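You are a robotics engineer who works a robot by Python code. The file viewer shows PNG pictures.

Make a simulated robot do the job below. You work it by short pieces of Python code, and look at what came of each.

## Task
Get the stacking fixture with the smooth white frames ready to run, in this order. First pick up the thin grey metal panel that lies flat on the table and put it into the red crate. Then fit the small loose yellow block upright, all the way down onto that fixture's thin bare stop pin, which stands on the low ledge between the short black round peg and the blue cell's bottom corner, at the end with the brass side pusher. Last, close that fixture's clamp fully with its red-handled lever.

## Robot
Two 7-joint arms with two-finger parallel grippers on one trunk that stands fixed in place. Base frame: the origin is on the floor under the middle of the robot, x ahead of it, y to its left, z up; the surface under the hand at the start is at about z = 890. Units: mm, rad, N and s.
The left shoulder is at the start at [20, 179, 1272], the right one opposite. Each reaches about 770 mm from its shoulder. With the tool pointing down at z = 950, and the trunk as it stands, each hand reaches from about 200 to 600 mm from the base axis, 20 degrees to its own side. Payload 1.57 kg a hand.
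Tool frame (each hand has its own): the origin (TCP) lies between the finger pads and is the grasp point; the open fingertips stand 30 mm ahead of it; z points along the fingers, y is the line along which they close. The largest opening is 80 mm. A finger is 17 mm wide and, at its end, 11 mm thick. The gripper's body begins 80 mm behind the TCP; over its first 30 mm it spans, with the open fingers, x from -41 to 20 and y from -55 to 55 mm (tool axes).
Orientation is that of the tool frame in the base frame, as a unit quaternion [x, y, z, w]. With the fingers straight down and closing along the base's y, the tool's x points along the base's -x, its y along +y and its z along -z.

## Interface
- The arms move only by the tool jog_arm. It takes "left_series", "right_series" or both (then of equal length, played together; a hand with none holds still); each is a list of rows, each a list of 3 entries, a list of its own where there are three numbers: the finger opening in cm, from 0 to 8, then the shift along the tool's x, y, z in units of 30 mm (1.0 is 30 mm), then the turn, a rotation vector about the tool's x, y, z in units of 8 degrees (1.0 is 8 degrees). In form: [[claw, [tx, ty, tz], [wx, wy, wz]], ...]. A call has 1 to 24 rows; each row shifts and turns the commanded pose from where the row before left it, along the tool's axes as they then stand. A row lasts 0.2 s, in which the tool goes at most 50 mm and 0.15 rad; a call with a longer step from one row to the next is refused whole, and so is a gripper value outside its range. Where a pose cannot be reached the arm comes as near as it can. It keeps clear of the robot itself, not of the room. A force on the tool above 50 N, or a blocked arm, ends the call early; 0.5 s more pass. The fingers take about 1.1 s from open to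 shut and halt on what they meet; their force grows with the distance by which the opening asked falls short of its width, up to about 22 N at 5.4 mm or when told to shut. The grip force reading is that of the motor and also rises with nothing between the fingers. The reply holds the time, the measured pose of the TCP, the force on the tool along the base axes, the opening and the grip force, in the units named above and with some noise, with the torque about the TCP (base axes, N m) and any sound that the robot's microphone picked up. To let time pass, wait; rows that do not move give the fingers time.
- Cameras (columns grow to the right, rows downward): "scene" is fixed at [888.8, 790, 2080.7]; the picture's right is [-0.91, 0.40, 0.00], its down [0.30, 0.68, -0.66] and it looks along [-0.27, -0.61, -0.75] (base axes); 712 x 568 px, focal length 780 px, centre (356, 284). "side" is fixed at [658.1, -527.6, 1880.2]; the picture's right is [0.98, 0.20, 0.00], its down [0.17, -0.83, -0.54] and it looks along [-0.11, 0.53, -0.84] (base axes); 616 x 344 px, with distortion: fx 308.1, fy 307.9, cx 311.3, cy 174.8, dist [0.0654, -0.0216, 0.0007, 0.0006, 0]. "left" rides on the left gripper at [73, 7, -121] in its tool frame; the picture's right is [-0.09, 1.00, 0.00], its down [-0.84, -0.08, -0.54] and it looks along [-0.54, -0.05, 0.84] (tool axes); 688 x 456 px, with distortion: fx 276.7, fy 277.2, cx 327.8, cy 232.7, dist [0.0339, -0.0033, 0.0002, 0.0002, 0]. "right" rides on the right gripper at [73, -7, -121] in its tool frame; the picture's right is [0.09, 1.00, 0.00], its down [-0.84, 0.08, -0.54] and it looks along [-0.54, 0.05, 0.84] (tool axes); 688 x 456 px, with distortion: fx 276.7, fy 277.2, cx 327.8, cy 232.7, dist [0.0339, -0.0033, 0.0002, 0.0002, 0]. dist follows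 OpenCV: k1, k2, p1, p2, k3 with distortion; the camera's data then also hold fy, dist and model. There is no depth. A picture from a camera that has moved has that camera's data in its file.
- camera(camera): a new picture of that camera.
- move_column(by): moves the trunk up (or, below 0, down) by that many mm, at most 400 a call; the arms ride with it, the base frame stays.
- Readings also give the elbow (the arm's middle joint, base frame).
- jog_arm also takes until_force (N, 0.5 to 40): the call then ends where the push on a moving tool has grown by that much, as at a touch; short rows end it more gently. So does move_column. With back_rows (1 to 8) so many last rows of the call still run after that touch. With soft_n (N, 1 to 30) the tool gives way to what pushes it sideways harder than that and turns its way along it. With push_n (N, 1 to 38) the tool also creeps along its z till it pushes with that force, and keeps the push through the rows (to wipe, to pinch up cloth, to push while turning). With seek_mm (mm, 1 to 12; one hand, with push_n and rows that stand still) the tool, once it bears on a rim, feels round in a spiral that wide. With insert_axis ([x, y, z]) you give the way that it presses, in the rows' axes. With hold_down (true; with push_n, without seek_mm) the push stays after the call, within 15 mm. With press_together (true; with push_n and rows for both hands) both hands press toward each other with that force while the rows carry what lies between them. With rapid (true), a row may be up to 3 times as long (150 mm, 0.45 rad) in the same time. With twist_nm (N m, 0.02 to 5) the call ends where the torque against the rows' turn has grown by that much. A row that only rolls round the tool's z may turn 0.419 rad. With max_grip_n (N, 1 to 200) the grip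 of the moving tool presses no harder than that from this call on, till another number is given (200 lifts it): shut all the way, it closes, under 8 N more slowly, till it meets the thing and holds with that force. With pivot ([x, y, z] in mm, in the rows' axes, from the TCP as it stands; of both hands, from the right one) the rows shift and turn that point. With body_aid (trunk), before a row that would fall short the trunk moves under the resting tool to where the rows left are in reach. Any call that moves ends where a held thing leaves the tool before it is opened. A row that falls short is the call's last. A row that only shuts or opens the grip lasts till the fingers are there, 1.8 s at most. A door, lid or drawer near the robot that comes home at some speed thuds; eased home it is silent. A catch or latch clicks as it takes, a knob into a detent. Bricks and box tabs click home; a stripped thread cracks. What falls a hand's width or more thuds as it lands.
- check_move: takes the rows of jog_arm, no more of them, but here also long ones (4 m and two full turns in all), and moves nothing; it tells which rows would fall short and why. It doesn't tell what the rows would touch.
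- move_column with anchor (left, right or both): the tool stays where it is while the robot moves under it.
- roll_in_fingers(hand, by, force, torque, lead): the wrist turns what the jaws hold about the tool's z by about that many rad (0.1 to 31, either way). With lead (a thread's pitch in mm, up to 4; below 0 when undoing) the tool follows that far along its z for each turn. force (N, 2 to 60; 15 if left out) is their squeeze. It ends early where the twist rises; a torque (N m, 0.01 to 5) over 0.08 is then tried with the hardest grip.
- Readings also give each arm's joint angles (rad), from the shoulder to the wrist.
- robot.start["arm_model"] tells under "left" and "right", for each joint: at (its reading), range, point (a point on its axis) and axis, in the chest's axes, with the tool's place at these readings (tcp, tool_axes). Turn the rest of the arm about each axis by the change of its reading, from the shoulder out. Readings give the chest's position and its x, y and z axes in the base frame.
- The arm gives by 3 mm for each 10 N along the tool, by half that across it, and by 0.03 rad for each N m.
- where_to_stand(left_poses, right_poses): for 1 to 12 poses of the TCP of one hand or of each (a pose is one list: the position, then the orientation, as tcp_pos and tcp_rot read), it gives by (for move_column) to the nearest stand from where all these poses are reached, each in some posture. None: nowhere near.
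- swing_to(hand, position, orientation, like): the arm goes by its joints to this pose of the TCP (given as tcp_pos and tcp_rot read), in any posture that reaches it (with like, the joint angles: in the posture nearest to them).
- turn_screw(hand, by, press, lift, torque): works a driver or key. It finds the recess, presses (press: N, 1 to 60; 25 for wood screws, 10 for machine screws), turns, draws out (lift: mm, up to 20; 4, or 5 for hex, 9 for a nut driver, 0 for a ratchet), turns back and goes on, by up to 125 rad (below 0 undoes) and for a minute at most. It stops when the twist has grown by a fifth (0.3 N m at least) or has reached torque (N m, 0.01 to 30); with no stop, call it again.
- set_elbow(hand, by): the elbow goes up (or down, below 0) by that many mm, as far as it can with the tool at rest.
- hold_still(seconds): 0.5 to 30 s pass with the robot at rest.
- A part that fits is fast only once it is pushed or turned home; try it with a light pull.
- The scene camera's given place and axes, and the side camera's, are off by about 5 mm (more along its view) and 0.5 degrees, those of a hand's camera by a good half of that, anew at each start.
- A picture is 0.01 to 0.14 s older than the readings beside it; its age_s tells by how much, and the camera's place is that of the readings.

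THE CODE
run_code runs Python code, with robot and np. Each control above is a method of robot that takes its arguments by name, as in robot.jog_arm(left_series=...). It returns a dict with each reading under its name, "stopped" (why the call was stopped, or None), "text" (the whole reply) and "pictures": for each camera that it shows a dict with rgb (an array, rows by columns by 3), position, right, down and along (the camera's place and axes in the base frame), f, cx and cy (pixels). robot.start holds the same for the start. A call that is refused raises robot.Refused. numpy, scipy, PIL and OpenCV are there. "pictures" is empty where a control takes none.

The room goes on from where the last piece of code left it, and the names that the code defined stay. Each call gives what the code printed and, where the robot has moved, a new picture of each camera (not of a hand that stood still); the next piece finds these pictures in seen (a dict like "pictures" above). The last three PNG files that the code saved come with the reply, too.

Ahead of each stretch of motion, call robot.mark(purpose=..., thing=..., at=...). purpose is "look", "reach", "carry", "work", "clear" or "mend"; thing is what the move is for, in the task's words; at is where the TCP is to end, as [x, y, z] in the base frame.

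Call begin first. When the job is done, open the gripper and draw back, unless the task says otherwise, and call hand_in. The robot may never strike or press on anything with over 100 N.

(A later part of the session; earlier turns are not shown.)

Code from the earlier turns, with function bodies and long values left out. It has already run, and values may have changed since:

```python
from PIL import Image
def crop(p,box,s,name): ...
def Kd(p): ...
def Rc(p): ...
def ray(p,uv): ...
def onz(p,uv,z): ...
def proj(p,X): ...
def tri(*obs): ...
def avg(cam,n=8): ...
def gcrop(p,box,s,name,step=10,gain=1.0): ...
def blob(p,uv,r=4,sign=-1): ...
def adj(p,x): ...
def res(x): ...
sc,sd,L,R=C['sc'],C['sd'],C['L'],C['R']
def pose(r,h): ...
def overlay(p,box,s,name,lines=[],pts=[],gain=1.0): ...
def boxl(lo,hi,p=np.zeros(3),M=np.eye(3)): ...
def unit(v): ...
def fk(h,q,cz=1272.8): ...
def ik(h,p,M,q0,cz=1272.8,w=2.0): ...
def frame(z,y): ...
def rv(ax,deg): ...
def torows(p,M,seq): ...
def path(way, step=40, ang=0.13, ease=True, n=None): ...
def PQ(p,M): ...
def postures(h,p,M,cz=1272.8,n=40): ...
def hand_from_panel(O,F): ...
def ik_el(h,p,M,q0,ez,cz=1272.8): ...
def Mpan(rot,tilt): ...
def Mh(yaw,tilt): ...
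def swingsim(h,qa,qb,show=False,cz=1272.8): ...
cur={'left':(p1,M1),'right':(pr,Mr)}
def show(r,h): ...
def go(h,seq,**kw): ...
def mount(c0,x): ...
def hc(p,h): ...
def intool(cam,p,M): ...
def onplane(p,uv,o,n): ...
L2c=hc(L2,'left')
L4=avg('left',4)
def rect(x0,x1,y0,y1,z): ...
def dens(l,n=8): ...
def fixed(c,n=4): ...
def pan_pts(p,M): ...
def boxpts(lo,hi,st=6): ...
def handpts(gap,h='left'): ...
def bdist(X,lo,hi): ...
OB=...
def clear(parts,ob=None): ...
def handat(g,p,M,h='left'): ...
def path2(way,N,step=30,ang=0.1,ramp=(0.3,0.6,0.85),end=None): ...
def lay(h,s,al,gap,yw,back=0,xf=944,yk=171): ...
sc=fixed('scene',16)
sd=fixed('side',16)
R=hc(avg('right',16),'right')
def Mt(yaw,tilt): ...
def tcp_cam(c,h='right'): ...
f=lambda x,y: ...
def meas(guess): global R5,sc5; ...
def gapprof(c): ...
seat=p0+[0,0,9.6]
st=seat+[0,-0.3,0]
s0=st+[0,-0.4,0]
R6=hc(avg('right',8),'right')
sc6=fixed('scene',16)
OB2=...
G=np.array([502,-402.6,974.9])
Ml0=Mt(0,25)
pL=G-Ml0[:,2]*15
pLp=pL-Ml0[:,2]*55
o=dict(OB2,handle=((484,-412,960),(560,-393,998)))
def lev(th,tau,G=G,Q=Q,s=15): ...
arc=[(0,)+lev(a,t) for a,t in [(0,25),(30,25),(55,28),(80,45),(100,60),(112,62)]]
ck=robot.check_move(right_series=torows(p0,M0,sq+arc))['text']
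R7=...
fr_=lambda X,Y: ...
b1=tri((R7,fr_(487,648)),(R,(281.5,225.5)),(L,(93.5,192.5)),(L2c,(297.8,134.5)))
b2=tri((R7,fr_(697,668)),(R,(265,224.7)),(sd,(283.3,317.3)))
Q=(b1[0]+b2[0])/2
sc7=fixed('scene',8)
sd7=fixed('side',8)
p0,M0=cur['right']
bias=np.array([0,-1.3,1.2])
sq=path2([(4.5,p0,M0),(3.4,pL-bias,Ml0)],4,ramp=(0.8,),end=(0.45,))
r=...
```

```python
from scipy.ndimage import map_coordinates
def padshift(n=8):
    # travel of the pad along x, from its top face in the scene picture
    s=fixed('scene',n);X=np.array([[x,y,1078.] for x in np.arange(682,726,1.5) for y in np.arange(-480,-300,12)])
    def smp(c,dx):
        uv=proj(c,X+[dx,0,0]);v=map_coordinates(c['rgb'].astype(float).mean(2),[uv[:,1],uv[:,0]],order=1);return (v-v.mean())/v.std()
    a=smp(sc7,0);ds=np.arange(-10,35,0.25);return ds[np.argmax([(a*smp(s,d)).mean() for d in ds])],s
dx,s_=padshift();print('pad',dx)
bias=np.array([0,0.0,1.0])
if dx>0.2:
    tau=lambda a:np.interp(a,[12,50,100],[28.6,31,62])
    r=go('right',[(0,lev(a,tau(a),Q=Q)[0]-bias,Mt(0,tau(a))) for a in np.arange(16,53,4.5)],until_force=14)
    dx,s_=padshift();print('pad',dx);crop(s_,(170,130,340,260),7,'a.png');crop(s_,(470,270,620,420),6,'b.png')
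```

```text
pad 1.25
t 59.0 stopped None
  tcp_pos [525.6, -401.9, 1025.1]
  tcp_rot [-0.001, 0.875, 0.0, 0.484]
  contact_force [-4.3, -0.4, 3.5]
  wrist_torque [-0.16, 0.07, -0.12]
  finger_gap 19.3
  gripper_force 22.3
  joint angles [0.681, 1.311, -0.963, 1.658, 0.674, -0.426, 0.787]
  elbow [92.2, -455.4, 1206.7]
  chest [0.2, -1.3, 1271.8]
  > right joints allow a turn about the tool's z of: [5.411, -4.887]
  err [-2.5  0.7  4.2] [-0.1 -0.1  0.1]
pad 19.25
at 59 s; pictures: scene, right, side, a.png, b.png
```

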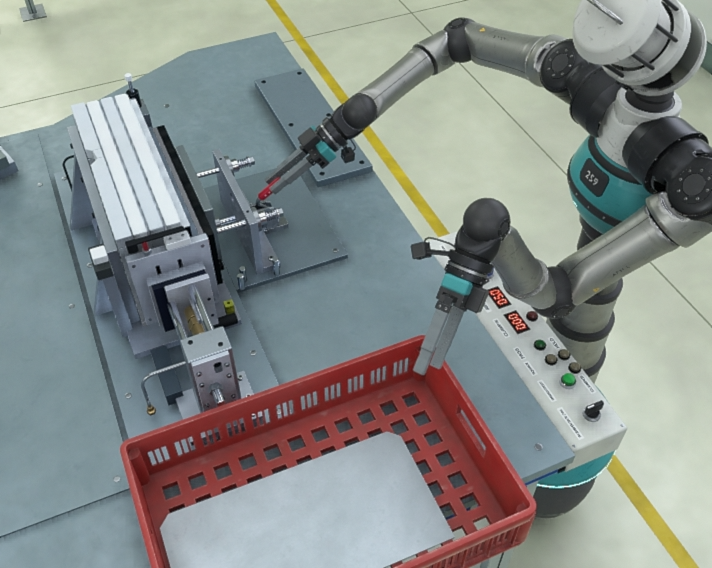

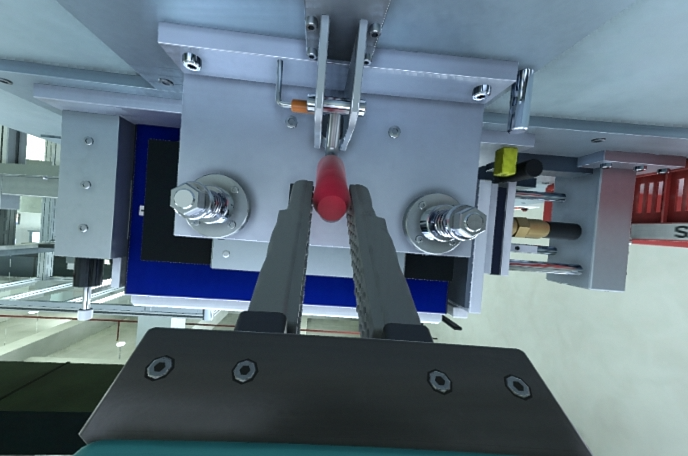

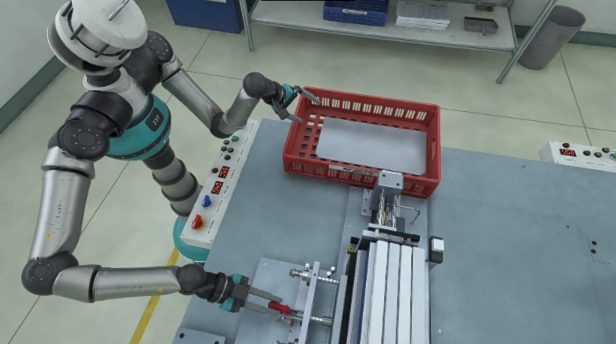

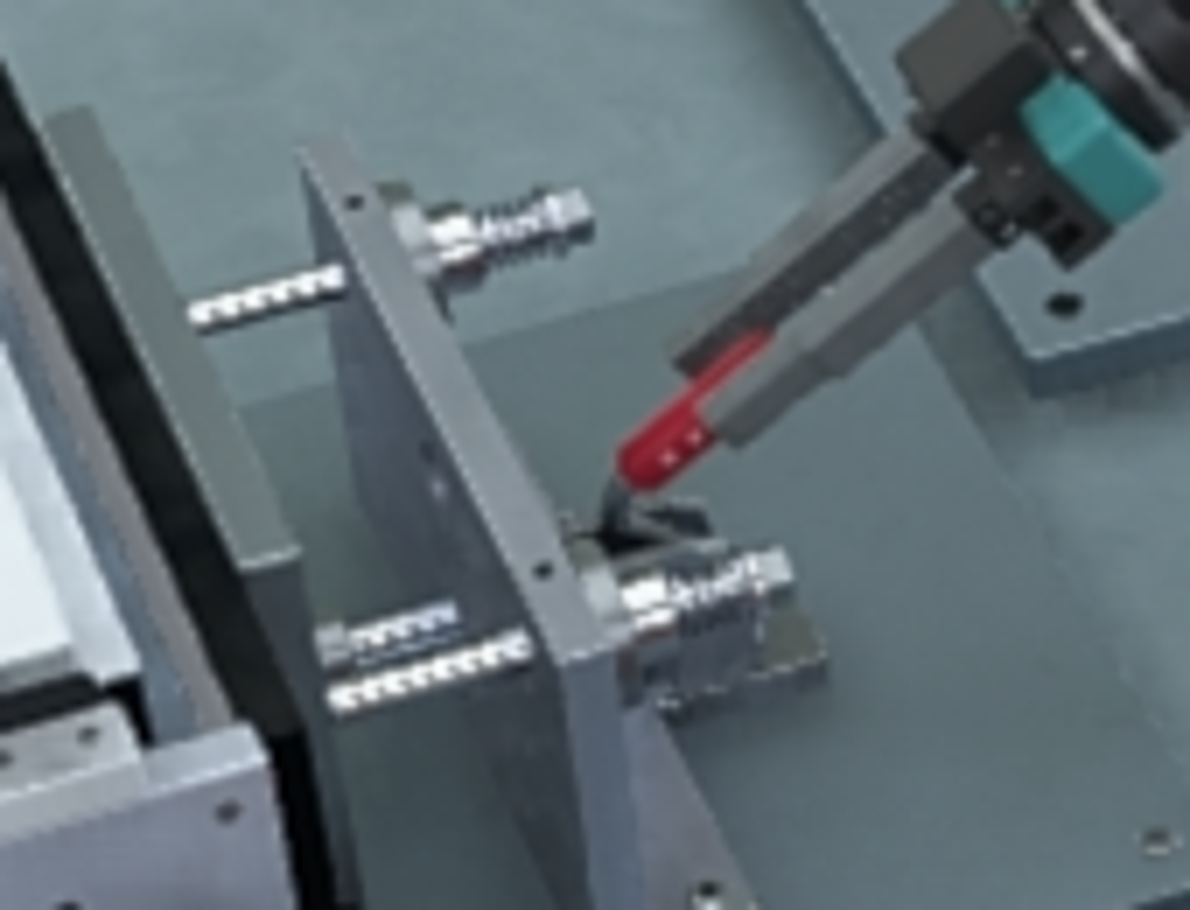

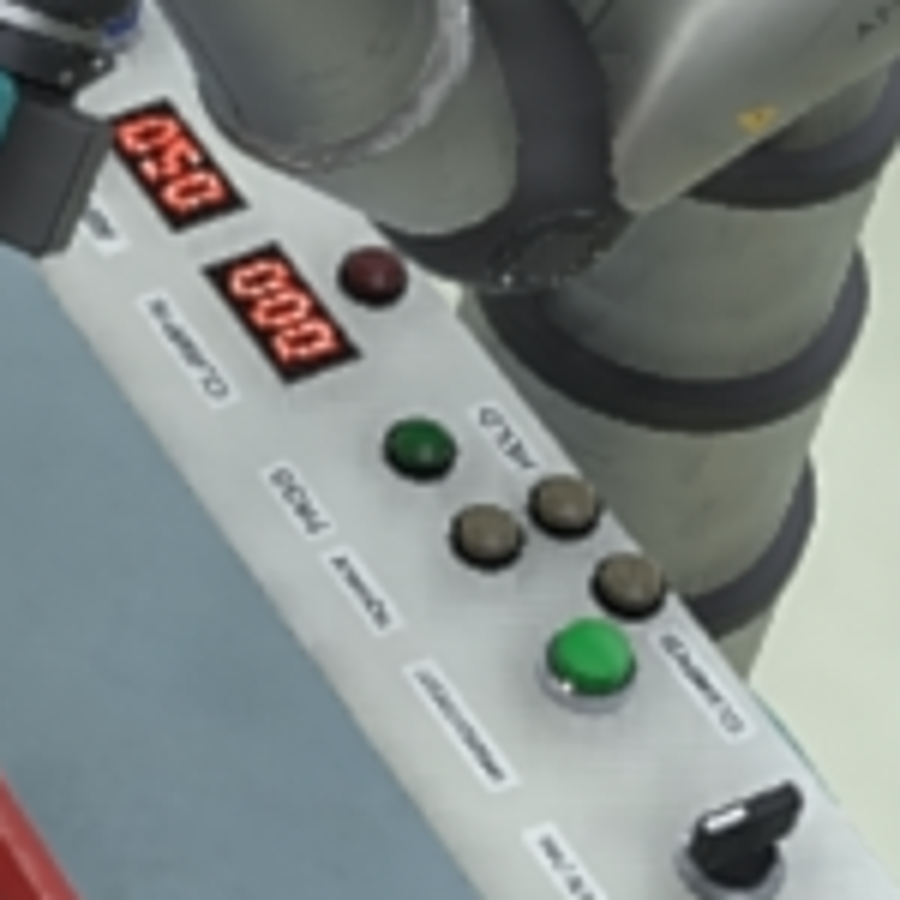

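```python
pm,Mm=pose(r,'right');pa0=pm+[0.8,-0.7,-1.2];ta0=32.3
G2=pa0+Mt(0,ta0)[:,2]*9
def lev2(a,ratio=0.72):
    M=Mt(0,ta0+a*ratio);return (0,Q+rv([0,1,0],a)@(G2-Q)-M[:,2]*9,M)
for a in (20,30,40,50,55): print(a,lev2(a)[1],clear(handat(1.9,*lev2(a)[1:],'right'),OB2))
print(robot.check_move(right_series=torows(*cur['right'],[lev2(a) for a in range(5,56,5)]))['text'])
r=go('right',[lev2(a) for a in np.arange(4,33,4)],until_force=16)
dx,s_=padshift();print('pad',dx);crop(s_,(170,120,340,250),7,'a.png');crop(s_,(470,270,620,420),5,'b.png')
```

```text
20 [ 551.5 -402.6 1031.1] [(37.7, 'f+', 'vplate'), (37.7, 'f-', 'vplate')]
30 [ 564.6 -402.6 1031.4] [(26.9, 'f+', 'vplate'), (26.9, 'f-', 'vplate')]
40 [ 577.5 -402.6 1029.5] [(16.6, 'f+', 'vplate'), (16.6, 'f-', 'vplate')]
50 [ 589.8 -402.6 1025.4] [(7.2, 'f+', 'vplate'), (7.2, 'f-', 'vplate')]
55 [ 595.6 -402.6 1022.6] [(3.0, 'f+', 'vplate'), (3.0, 'f-', 'vplate')]
every row is in reach
t 61.1 stopped None
  tcp_pos [563.4, -401.9, 1034.1]
  tcp_rot [-0.001, 0.955, 0.001, 0.298]
  contact_force [-11.3, 2.4, 2.7]
  wrist_torque [0.01, 0.09, 0.04]
  finger_gap 19.3
  gripper_force 21.8
  joint angles [1.086, 1.04, -1.04, 1.264, 1.211, -1.0, 0.182]
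  elbow [175.2, -420.7, 1207.0]
  chest [-1.1, 1.2, 1273.4]
  > right joints allow a turn about the tool's z of: [2.967, -3.142]
  err [-3.8  0.7  2.9] [ 0.1 -0.   0.1]
pad 23.25
at 61 s; pictures: scene, right, side, a.png, b.png
```

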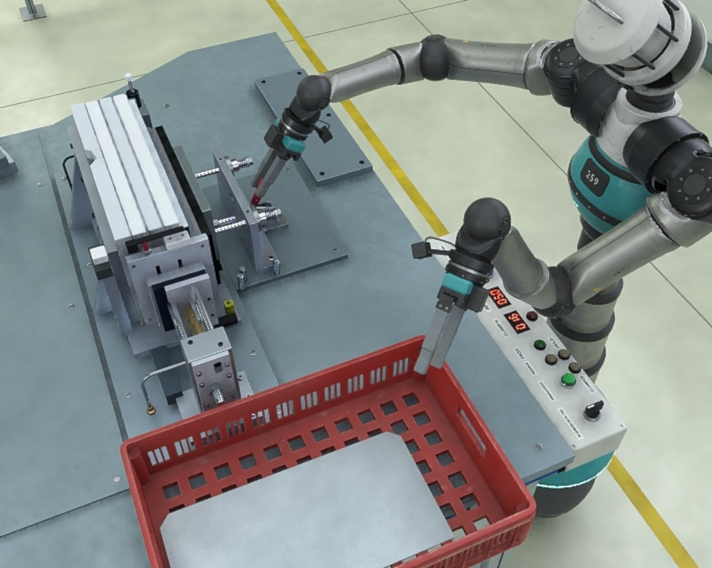

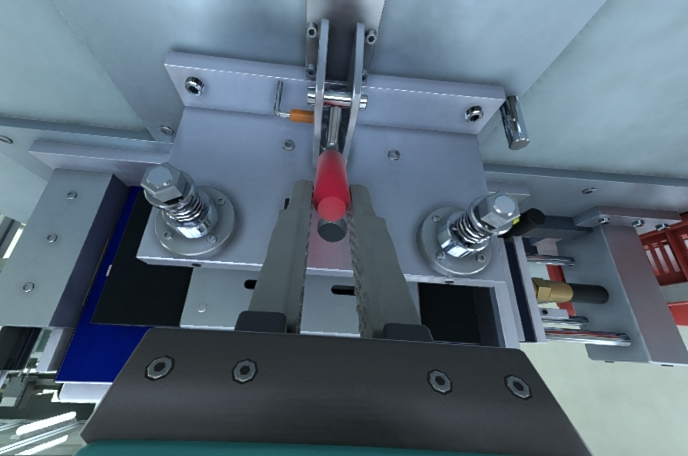

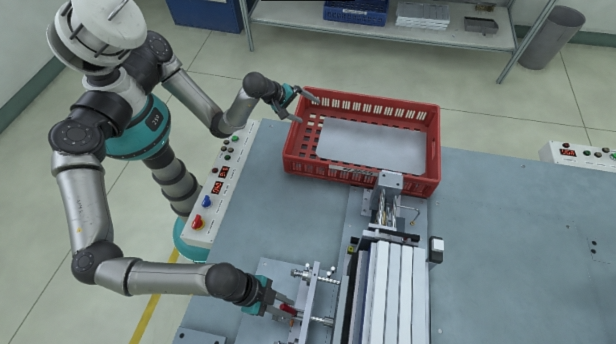

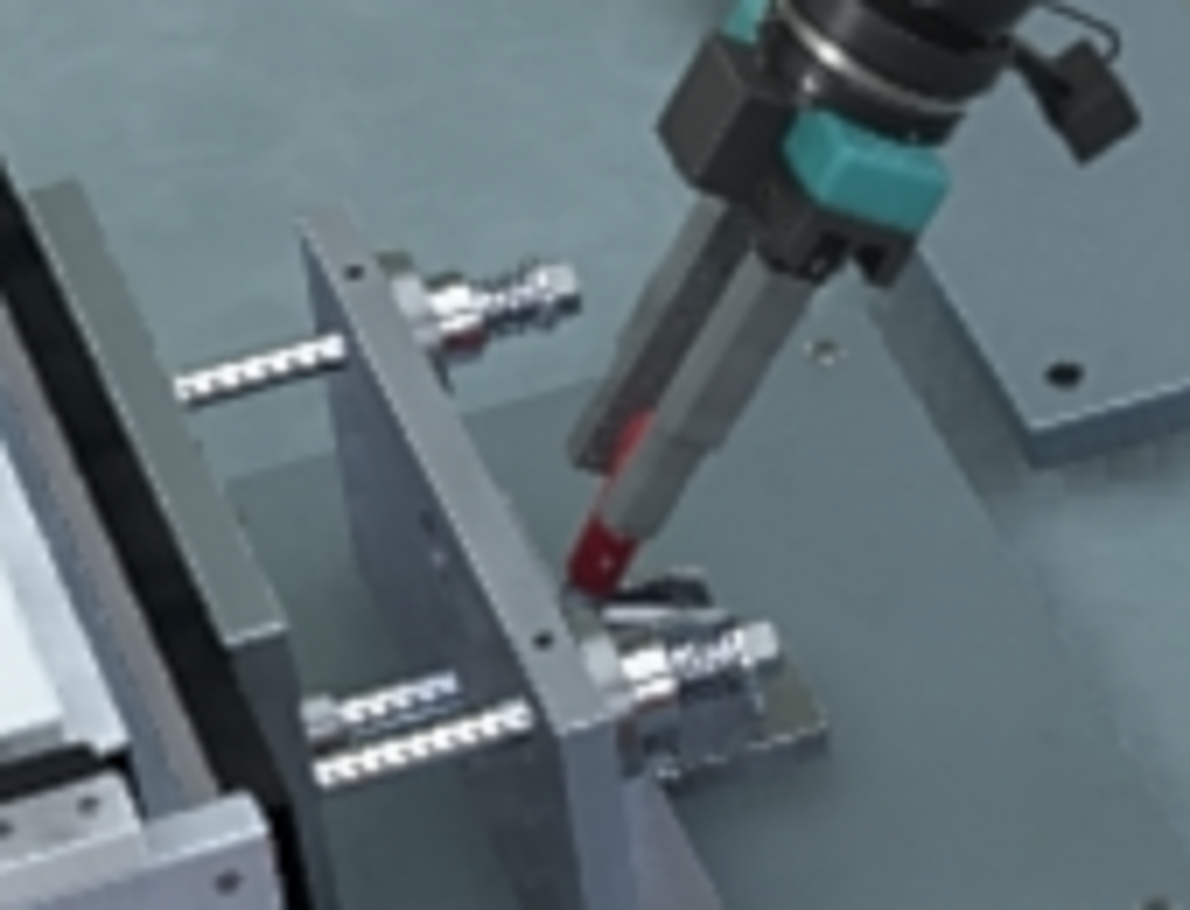

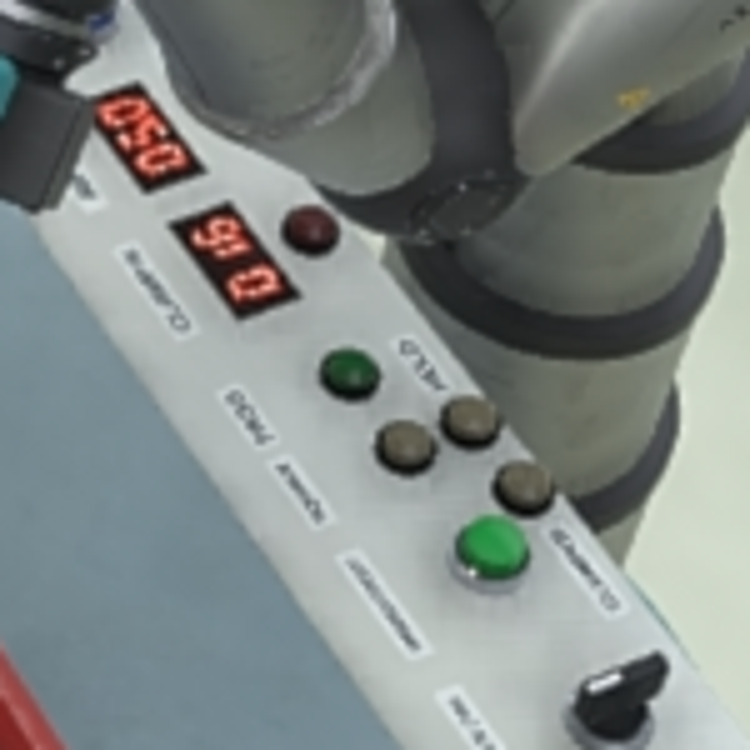

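```python
def lev3(a):
    M=Mt(0,ta0+32*0.72+(a-32)*0.85);return (0,Q+rv([0,1,0],a)@(G2-Q)-M[:,2]*9+[0,0.5,0.8],M)
print(robot.check_move(right_series=torows(*cur['right'],[lev3(a) for a in range(35,60,3)]))['text'])
r=go('right',[lev3(a) for a in np.arange(34.5,47.1,2.5)],until_force=16)
dx,s_=padshift();print('pad',dx);crop(s_,(170,120,340,250),7,'a.png');crop(s_,(470,270,620,420),5,'b.png')
```

```text
right hand would fall short: row 8, 9 (row 8: the arm is stretched; short by 4.0 mm and 0.035 rad; no clear posture reaches the last pose from here; it does with the tool turned by [0.0, -0.524, 0.0] rad about the base axes; with body_aid the robot looks for a place from which the rows are in reach)
t 62.6 stopped stopped in row 6 (right hand): the held thing left the tool; the commanded pose is now the measured one
  tcp_pos [586.6, -401.4, 1029.5]
  tcp_rot [-0.002, 0.981, 0.001, 0.194]
  contact_force [-0.6, 0.0, 0.1]
  wrist_torque [-0.05, 0.0, -0.04]
  finger_gap 0.0
  gripper_force 15.1
  joint angles [1.274, 0.775, -1.073, 0.798, 1.241, -1.236, -0.047]
  elbow [240.3, -363.7, 1223.5]
  chest [-0.9, 0.2, 1271.8]
  > right joints allow a turn about the tool's z of: [3.142, -2.967]
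  > stopped in row 6 (right hand): the held thing left the tool; the commanded pose is now the measured one
  err [0.1 0.7 1.7] [ 0.1 -0.5  0.2]
pad 23.25
at 63 s; pictures: scene, right, side, a.png, b.png
```

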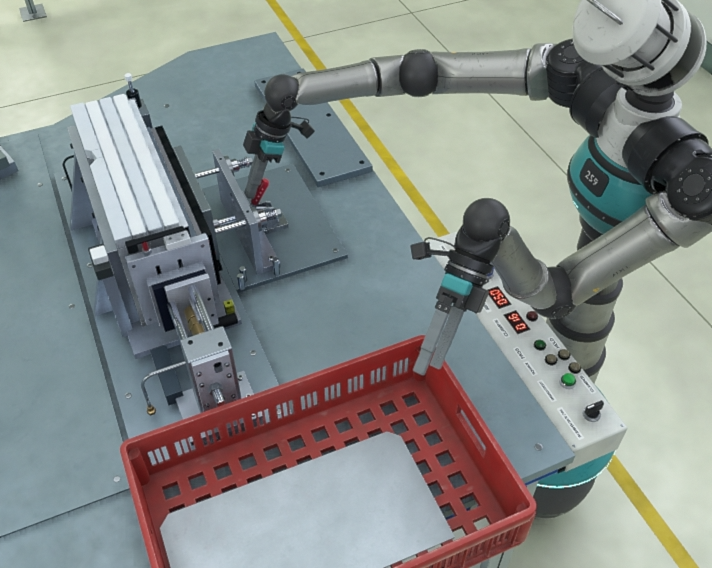

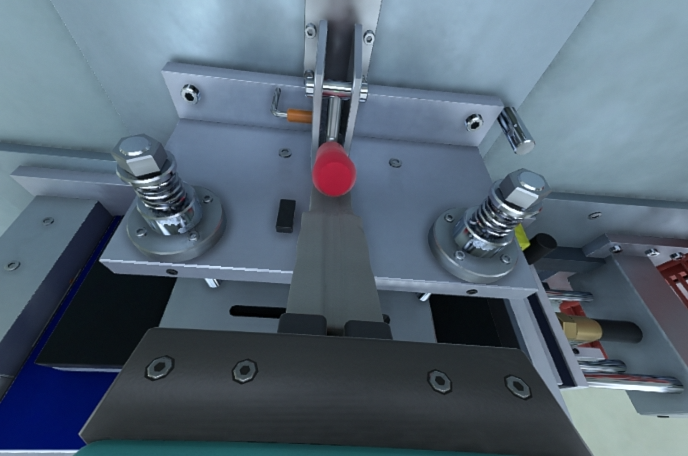

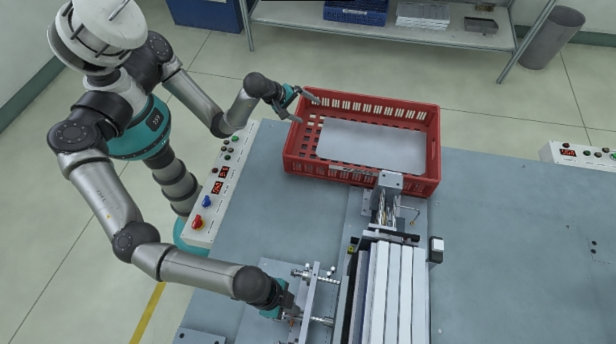

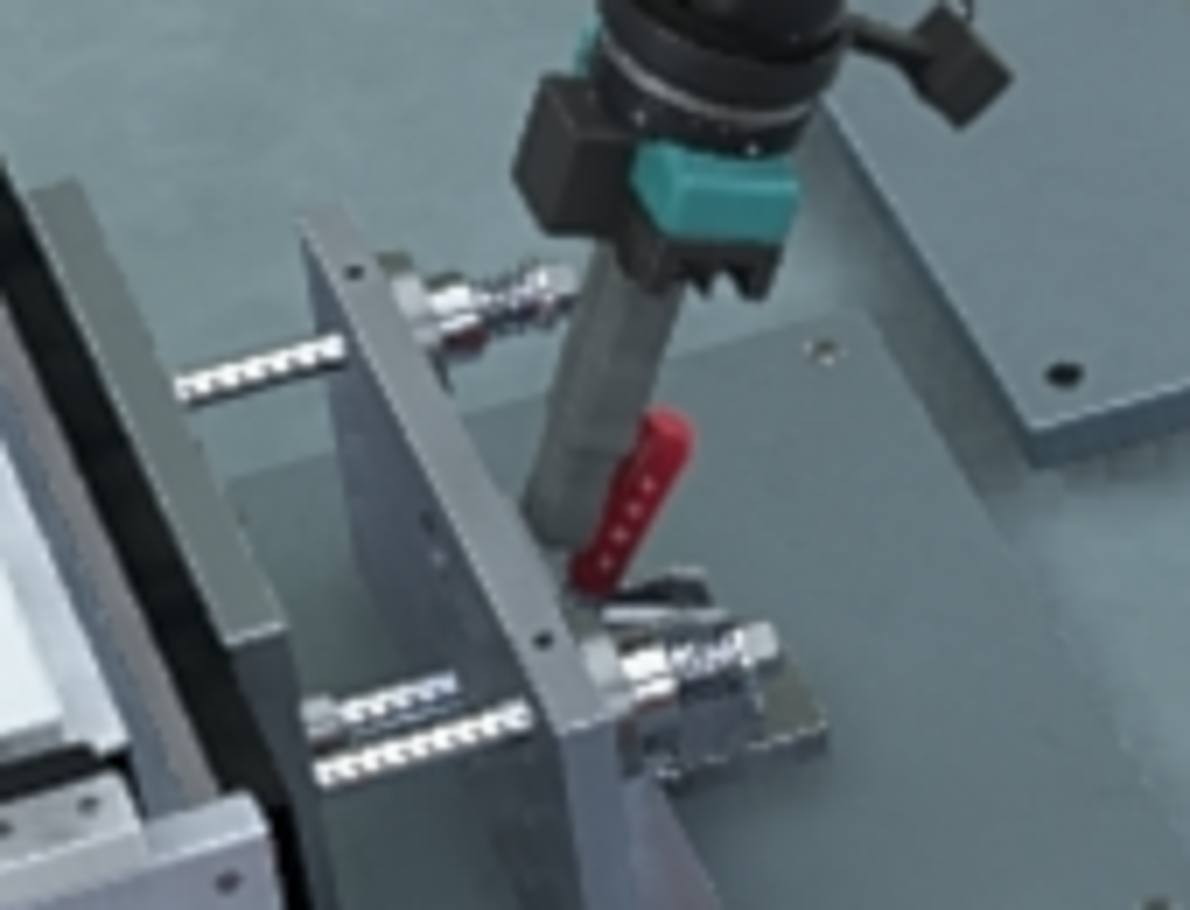

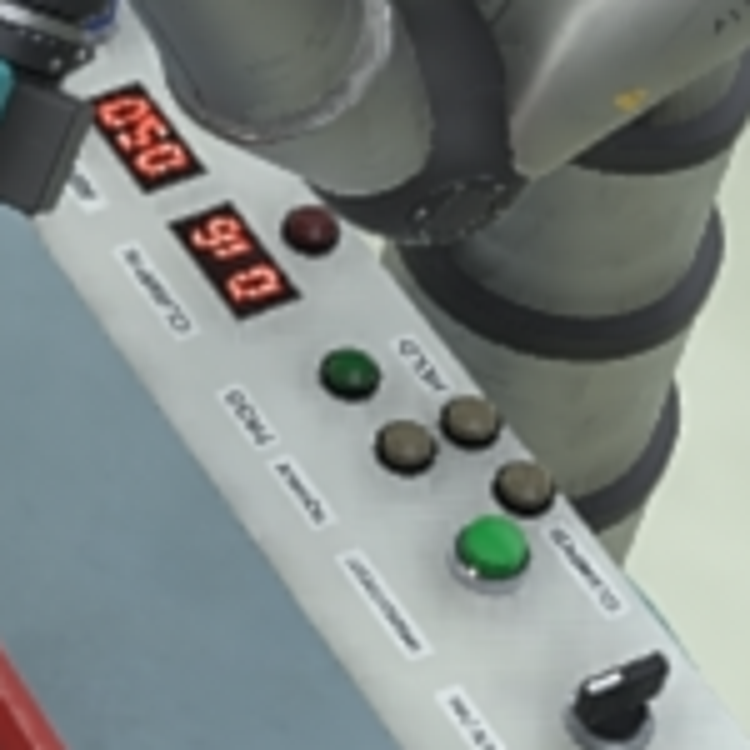

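```python
R9=hc(avg('right',10),'right');sc9=fixed('scene',16);sd9=fixed('side',16)
Image.fromarray(np.clip(255*(R9['rgb']/255.)**.6,0,255).astype(np.uint8)).crop((260,50,410,210)).resize((1125,1200),Image.BICUBIC).rotate(180).save('a.png')
gcrop(sc9,(235,170,295,230),20,'b.png',10,0.6)
gcrop(sd9,(170,110,270,250),9,'c.png',10,1)
for nm,uv in dict(clamped=(575,367),held=(564,353),square=(550,359),pas=(540,344),red=(532,315)).items():
    print(nm,[c['rgb'][uv[1]-1:uv[1]+2,uv[0]-1:uv[0]+2].mean((0,1)) for c in (sc7,sc9)])
Y=([0,-402.8,0],[0,1,0])
for c,uvs in [(sc7,[(300.7,192.5),(273,193.7),(267,196.5),(265.8,205)]),(sc9,[(170+672/7-.5,120+422/7-.5),(170+590/7-.5,120+580/7-.5),(170+605/7-.5,120+612/7-.5),(170+690/7-.5,120+620/7-.5)])]:
    print([onplane(c,uv,*Y) for uv in uvs])
print('sensor',tri((R7,fr_(745,698)),(R9,(299,115.5)),(R,(263,232))))
```

```text
clamped [array([98.2, 96.8, 84.1]), array([98.9, 97.6, 84.8])]
held [array([97.4, 94.6, 80.2]), array([99.3, 96.8, 82. ])]
square [array([92.7, 89.7, 77.2]), array([94. , 90.8, 78. ])]
pas [array([47.1, 79.7, 55.6]), array([47.2, 80.9, 56.3])]
red [array([81.2, 54.6, 55.7]), array([81.1, 54.6, 55.6])]
[array([ 483.3, -402.8,  968.5]), array([ 544.5, -402.8,  986.9]), array([ 558. , -402.8,  984. ]), array([ 562.6, -402.8,  961.7])]
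[array([ 557.3, -402.8, 1029.3]), array([ 587.6, -402.8,  978.3]), array([ 584.3, -402.8,  964.2]), array([ 558.4, -402.8,  951.4])]
sensor (array([ 585.4, -426.2,  946.1]), [1.9, 1.5, 0.8])
at 63 s; pictures: a.png, b.png, c.png
```

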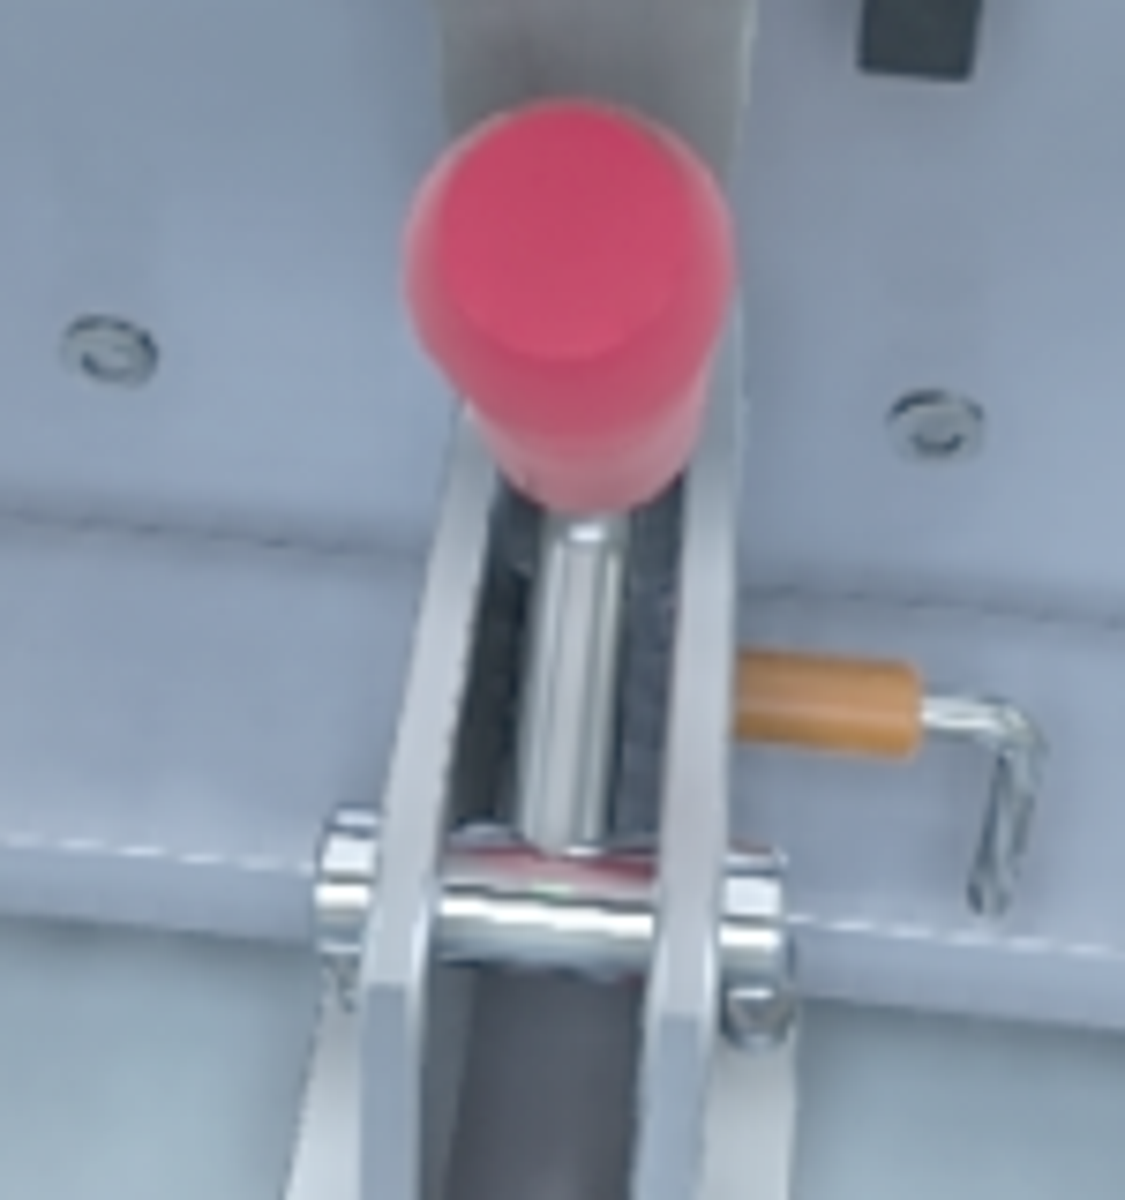

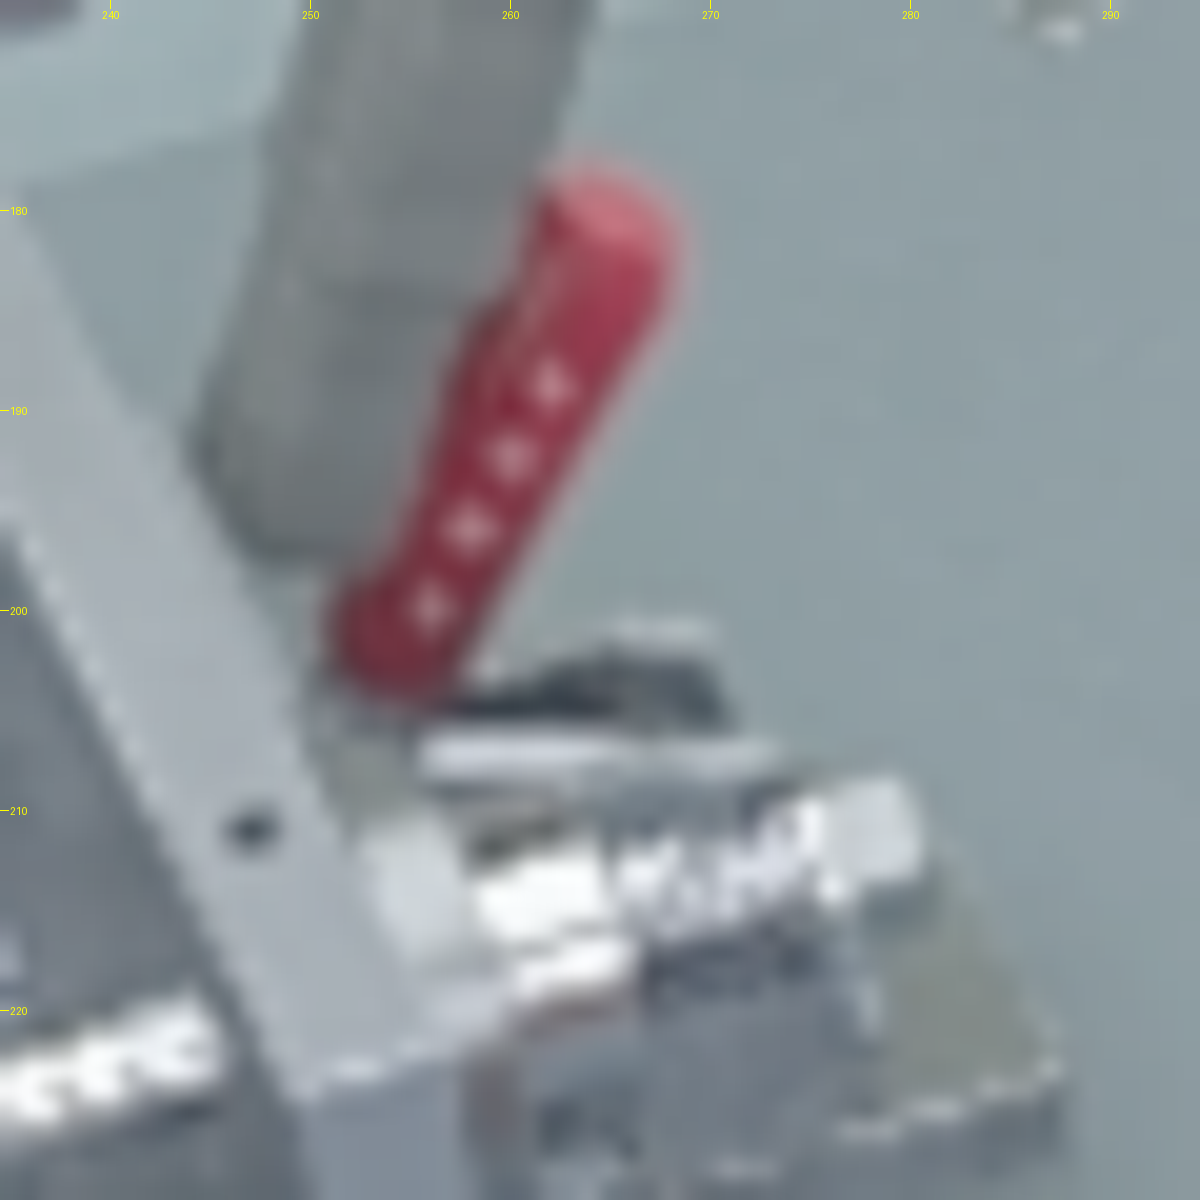

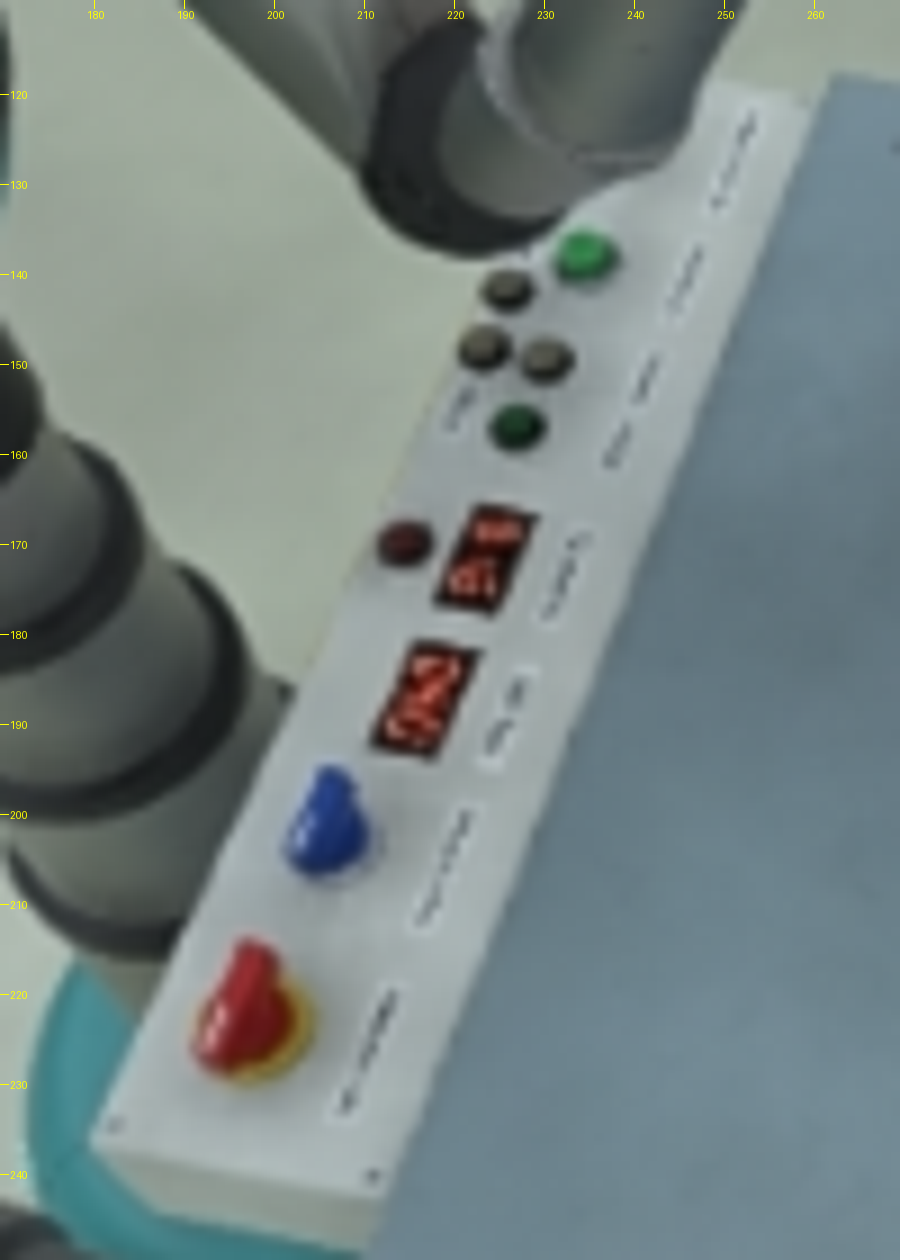

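```python
ang=lambda X:np.degrees(np.arctan2(X[2]-Q[2],-(X[0]-Q[0])))
for nm,uv in dict(a0=(215+797/12-.5,160+426/12-.5),a1=(170+763/7-.5,130+453/7-.5),a2=(170+668/7-.5,130+457/7-.5),a3=(170+606/7-.5,120+562/7-.5),a4=(235+431/20-.5,170+607/20-.5)).items():
    X=onplane(sc,uv,[0,-394,0],[0,1,0]);print(nm,X,round(ang(X),1),round(np.hypot(X[0]-Q[0],X[2]-Q[2]),1))
print('cap',tri((R9,(260+(1125-567)/7.5-.5,50+(1200-230)/7.5-.5)),(sc9,(265.2,180))))
a=np.hstack([sc7['rgb'][70:340,60:260],sc9['rgb'][70:340,60:260]]);Image.fromarray(a).resize((1600,1080),Image.BICUBIC).save('a.png')
a=np.hstack([sd7['rgb'][215:344,310:450],sd9['rgb'][215:344,310:450]]);Image.fromarray(a).resize((1680,774),Image.BICUBIC).save('b.png')
Image.fromarray(L4['rgb']).crop((350,0,550,400)).resize((700,1400),Image.BICUBIC).rotate(90,expand=True).save('c.png')
```

```text
a0 [ 530.2 -394.   985.4] 44.5 43.8
a1 [ 535.3 -394.   989.4] 53.0 43.4
a2 [ 564.4 -394.   998.2] 94.0 43.6
a3 [ 584.4 -394.   991.6] 121.9 43.4
a4 [ 584.4 -394.   991.4] 122.1 43.3
cap (array([ 558.5, -402.1, 1030. ]), [0.4, 0.4])
at 63 s; pictures: a.png, b.png, c.png
```

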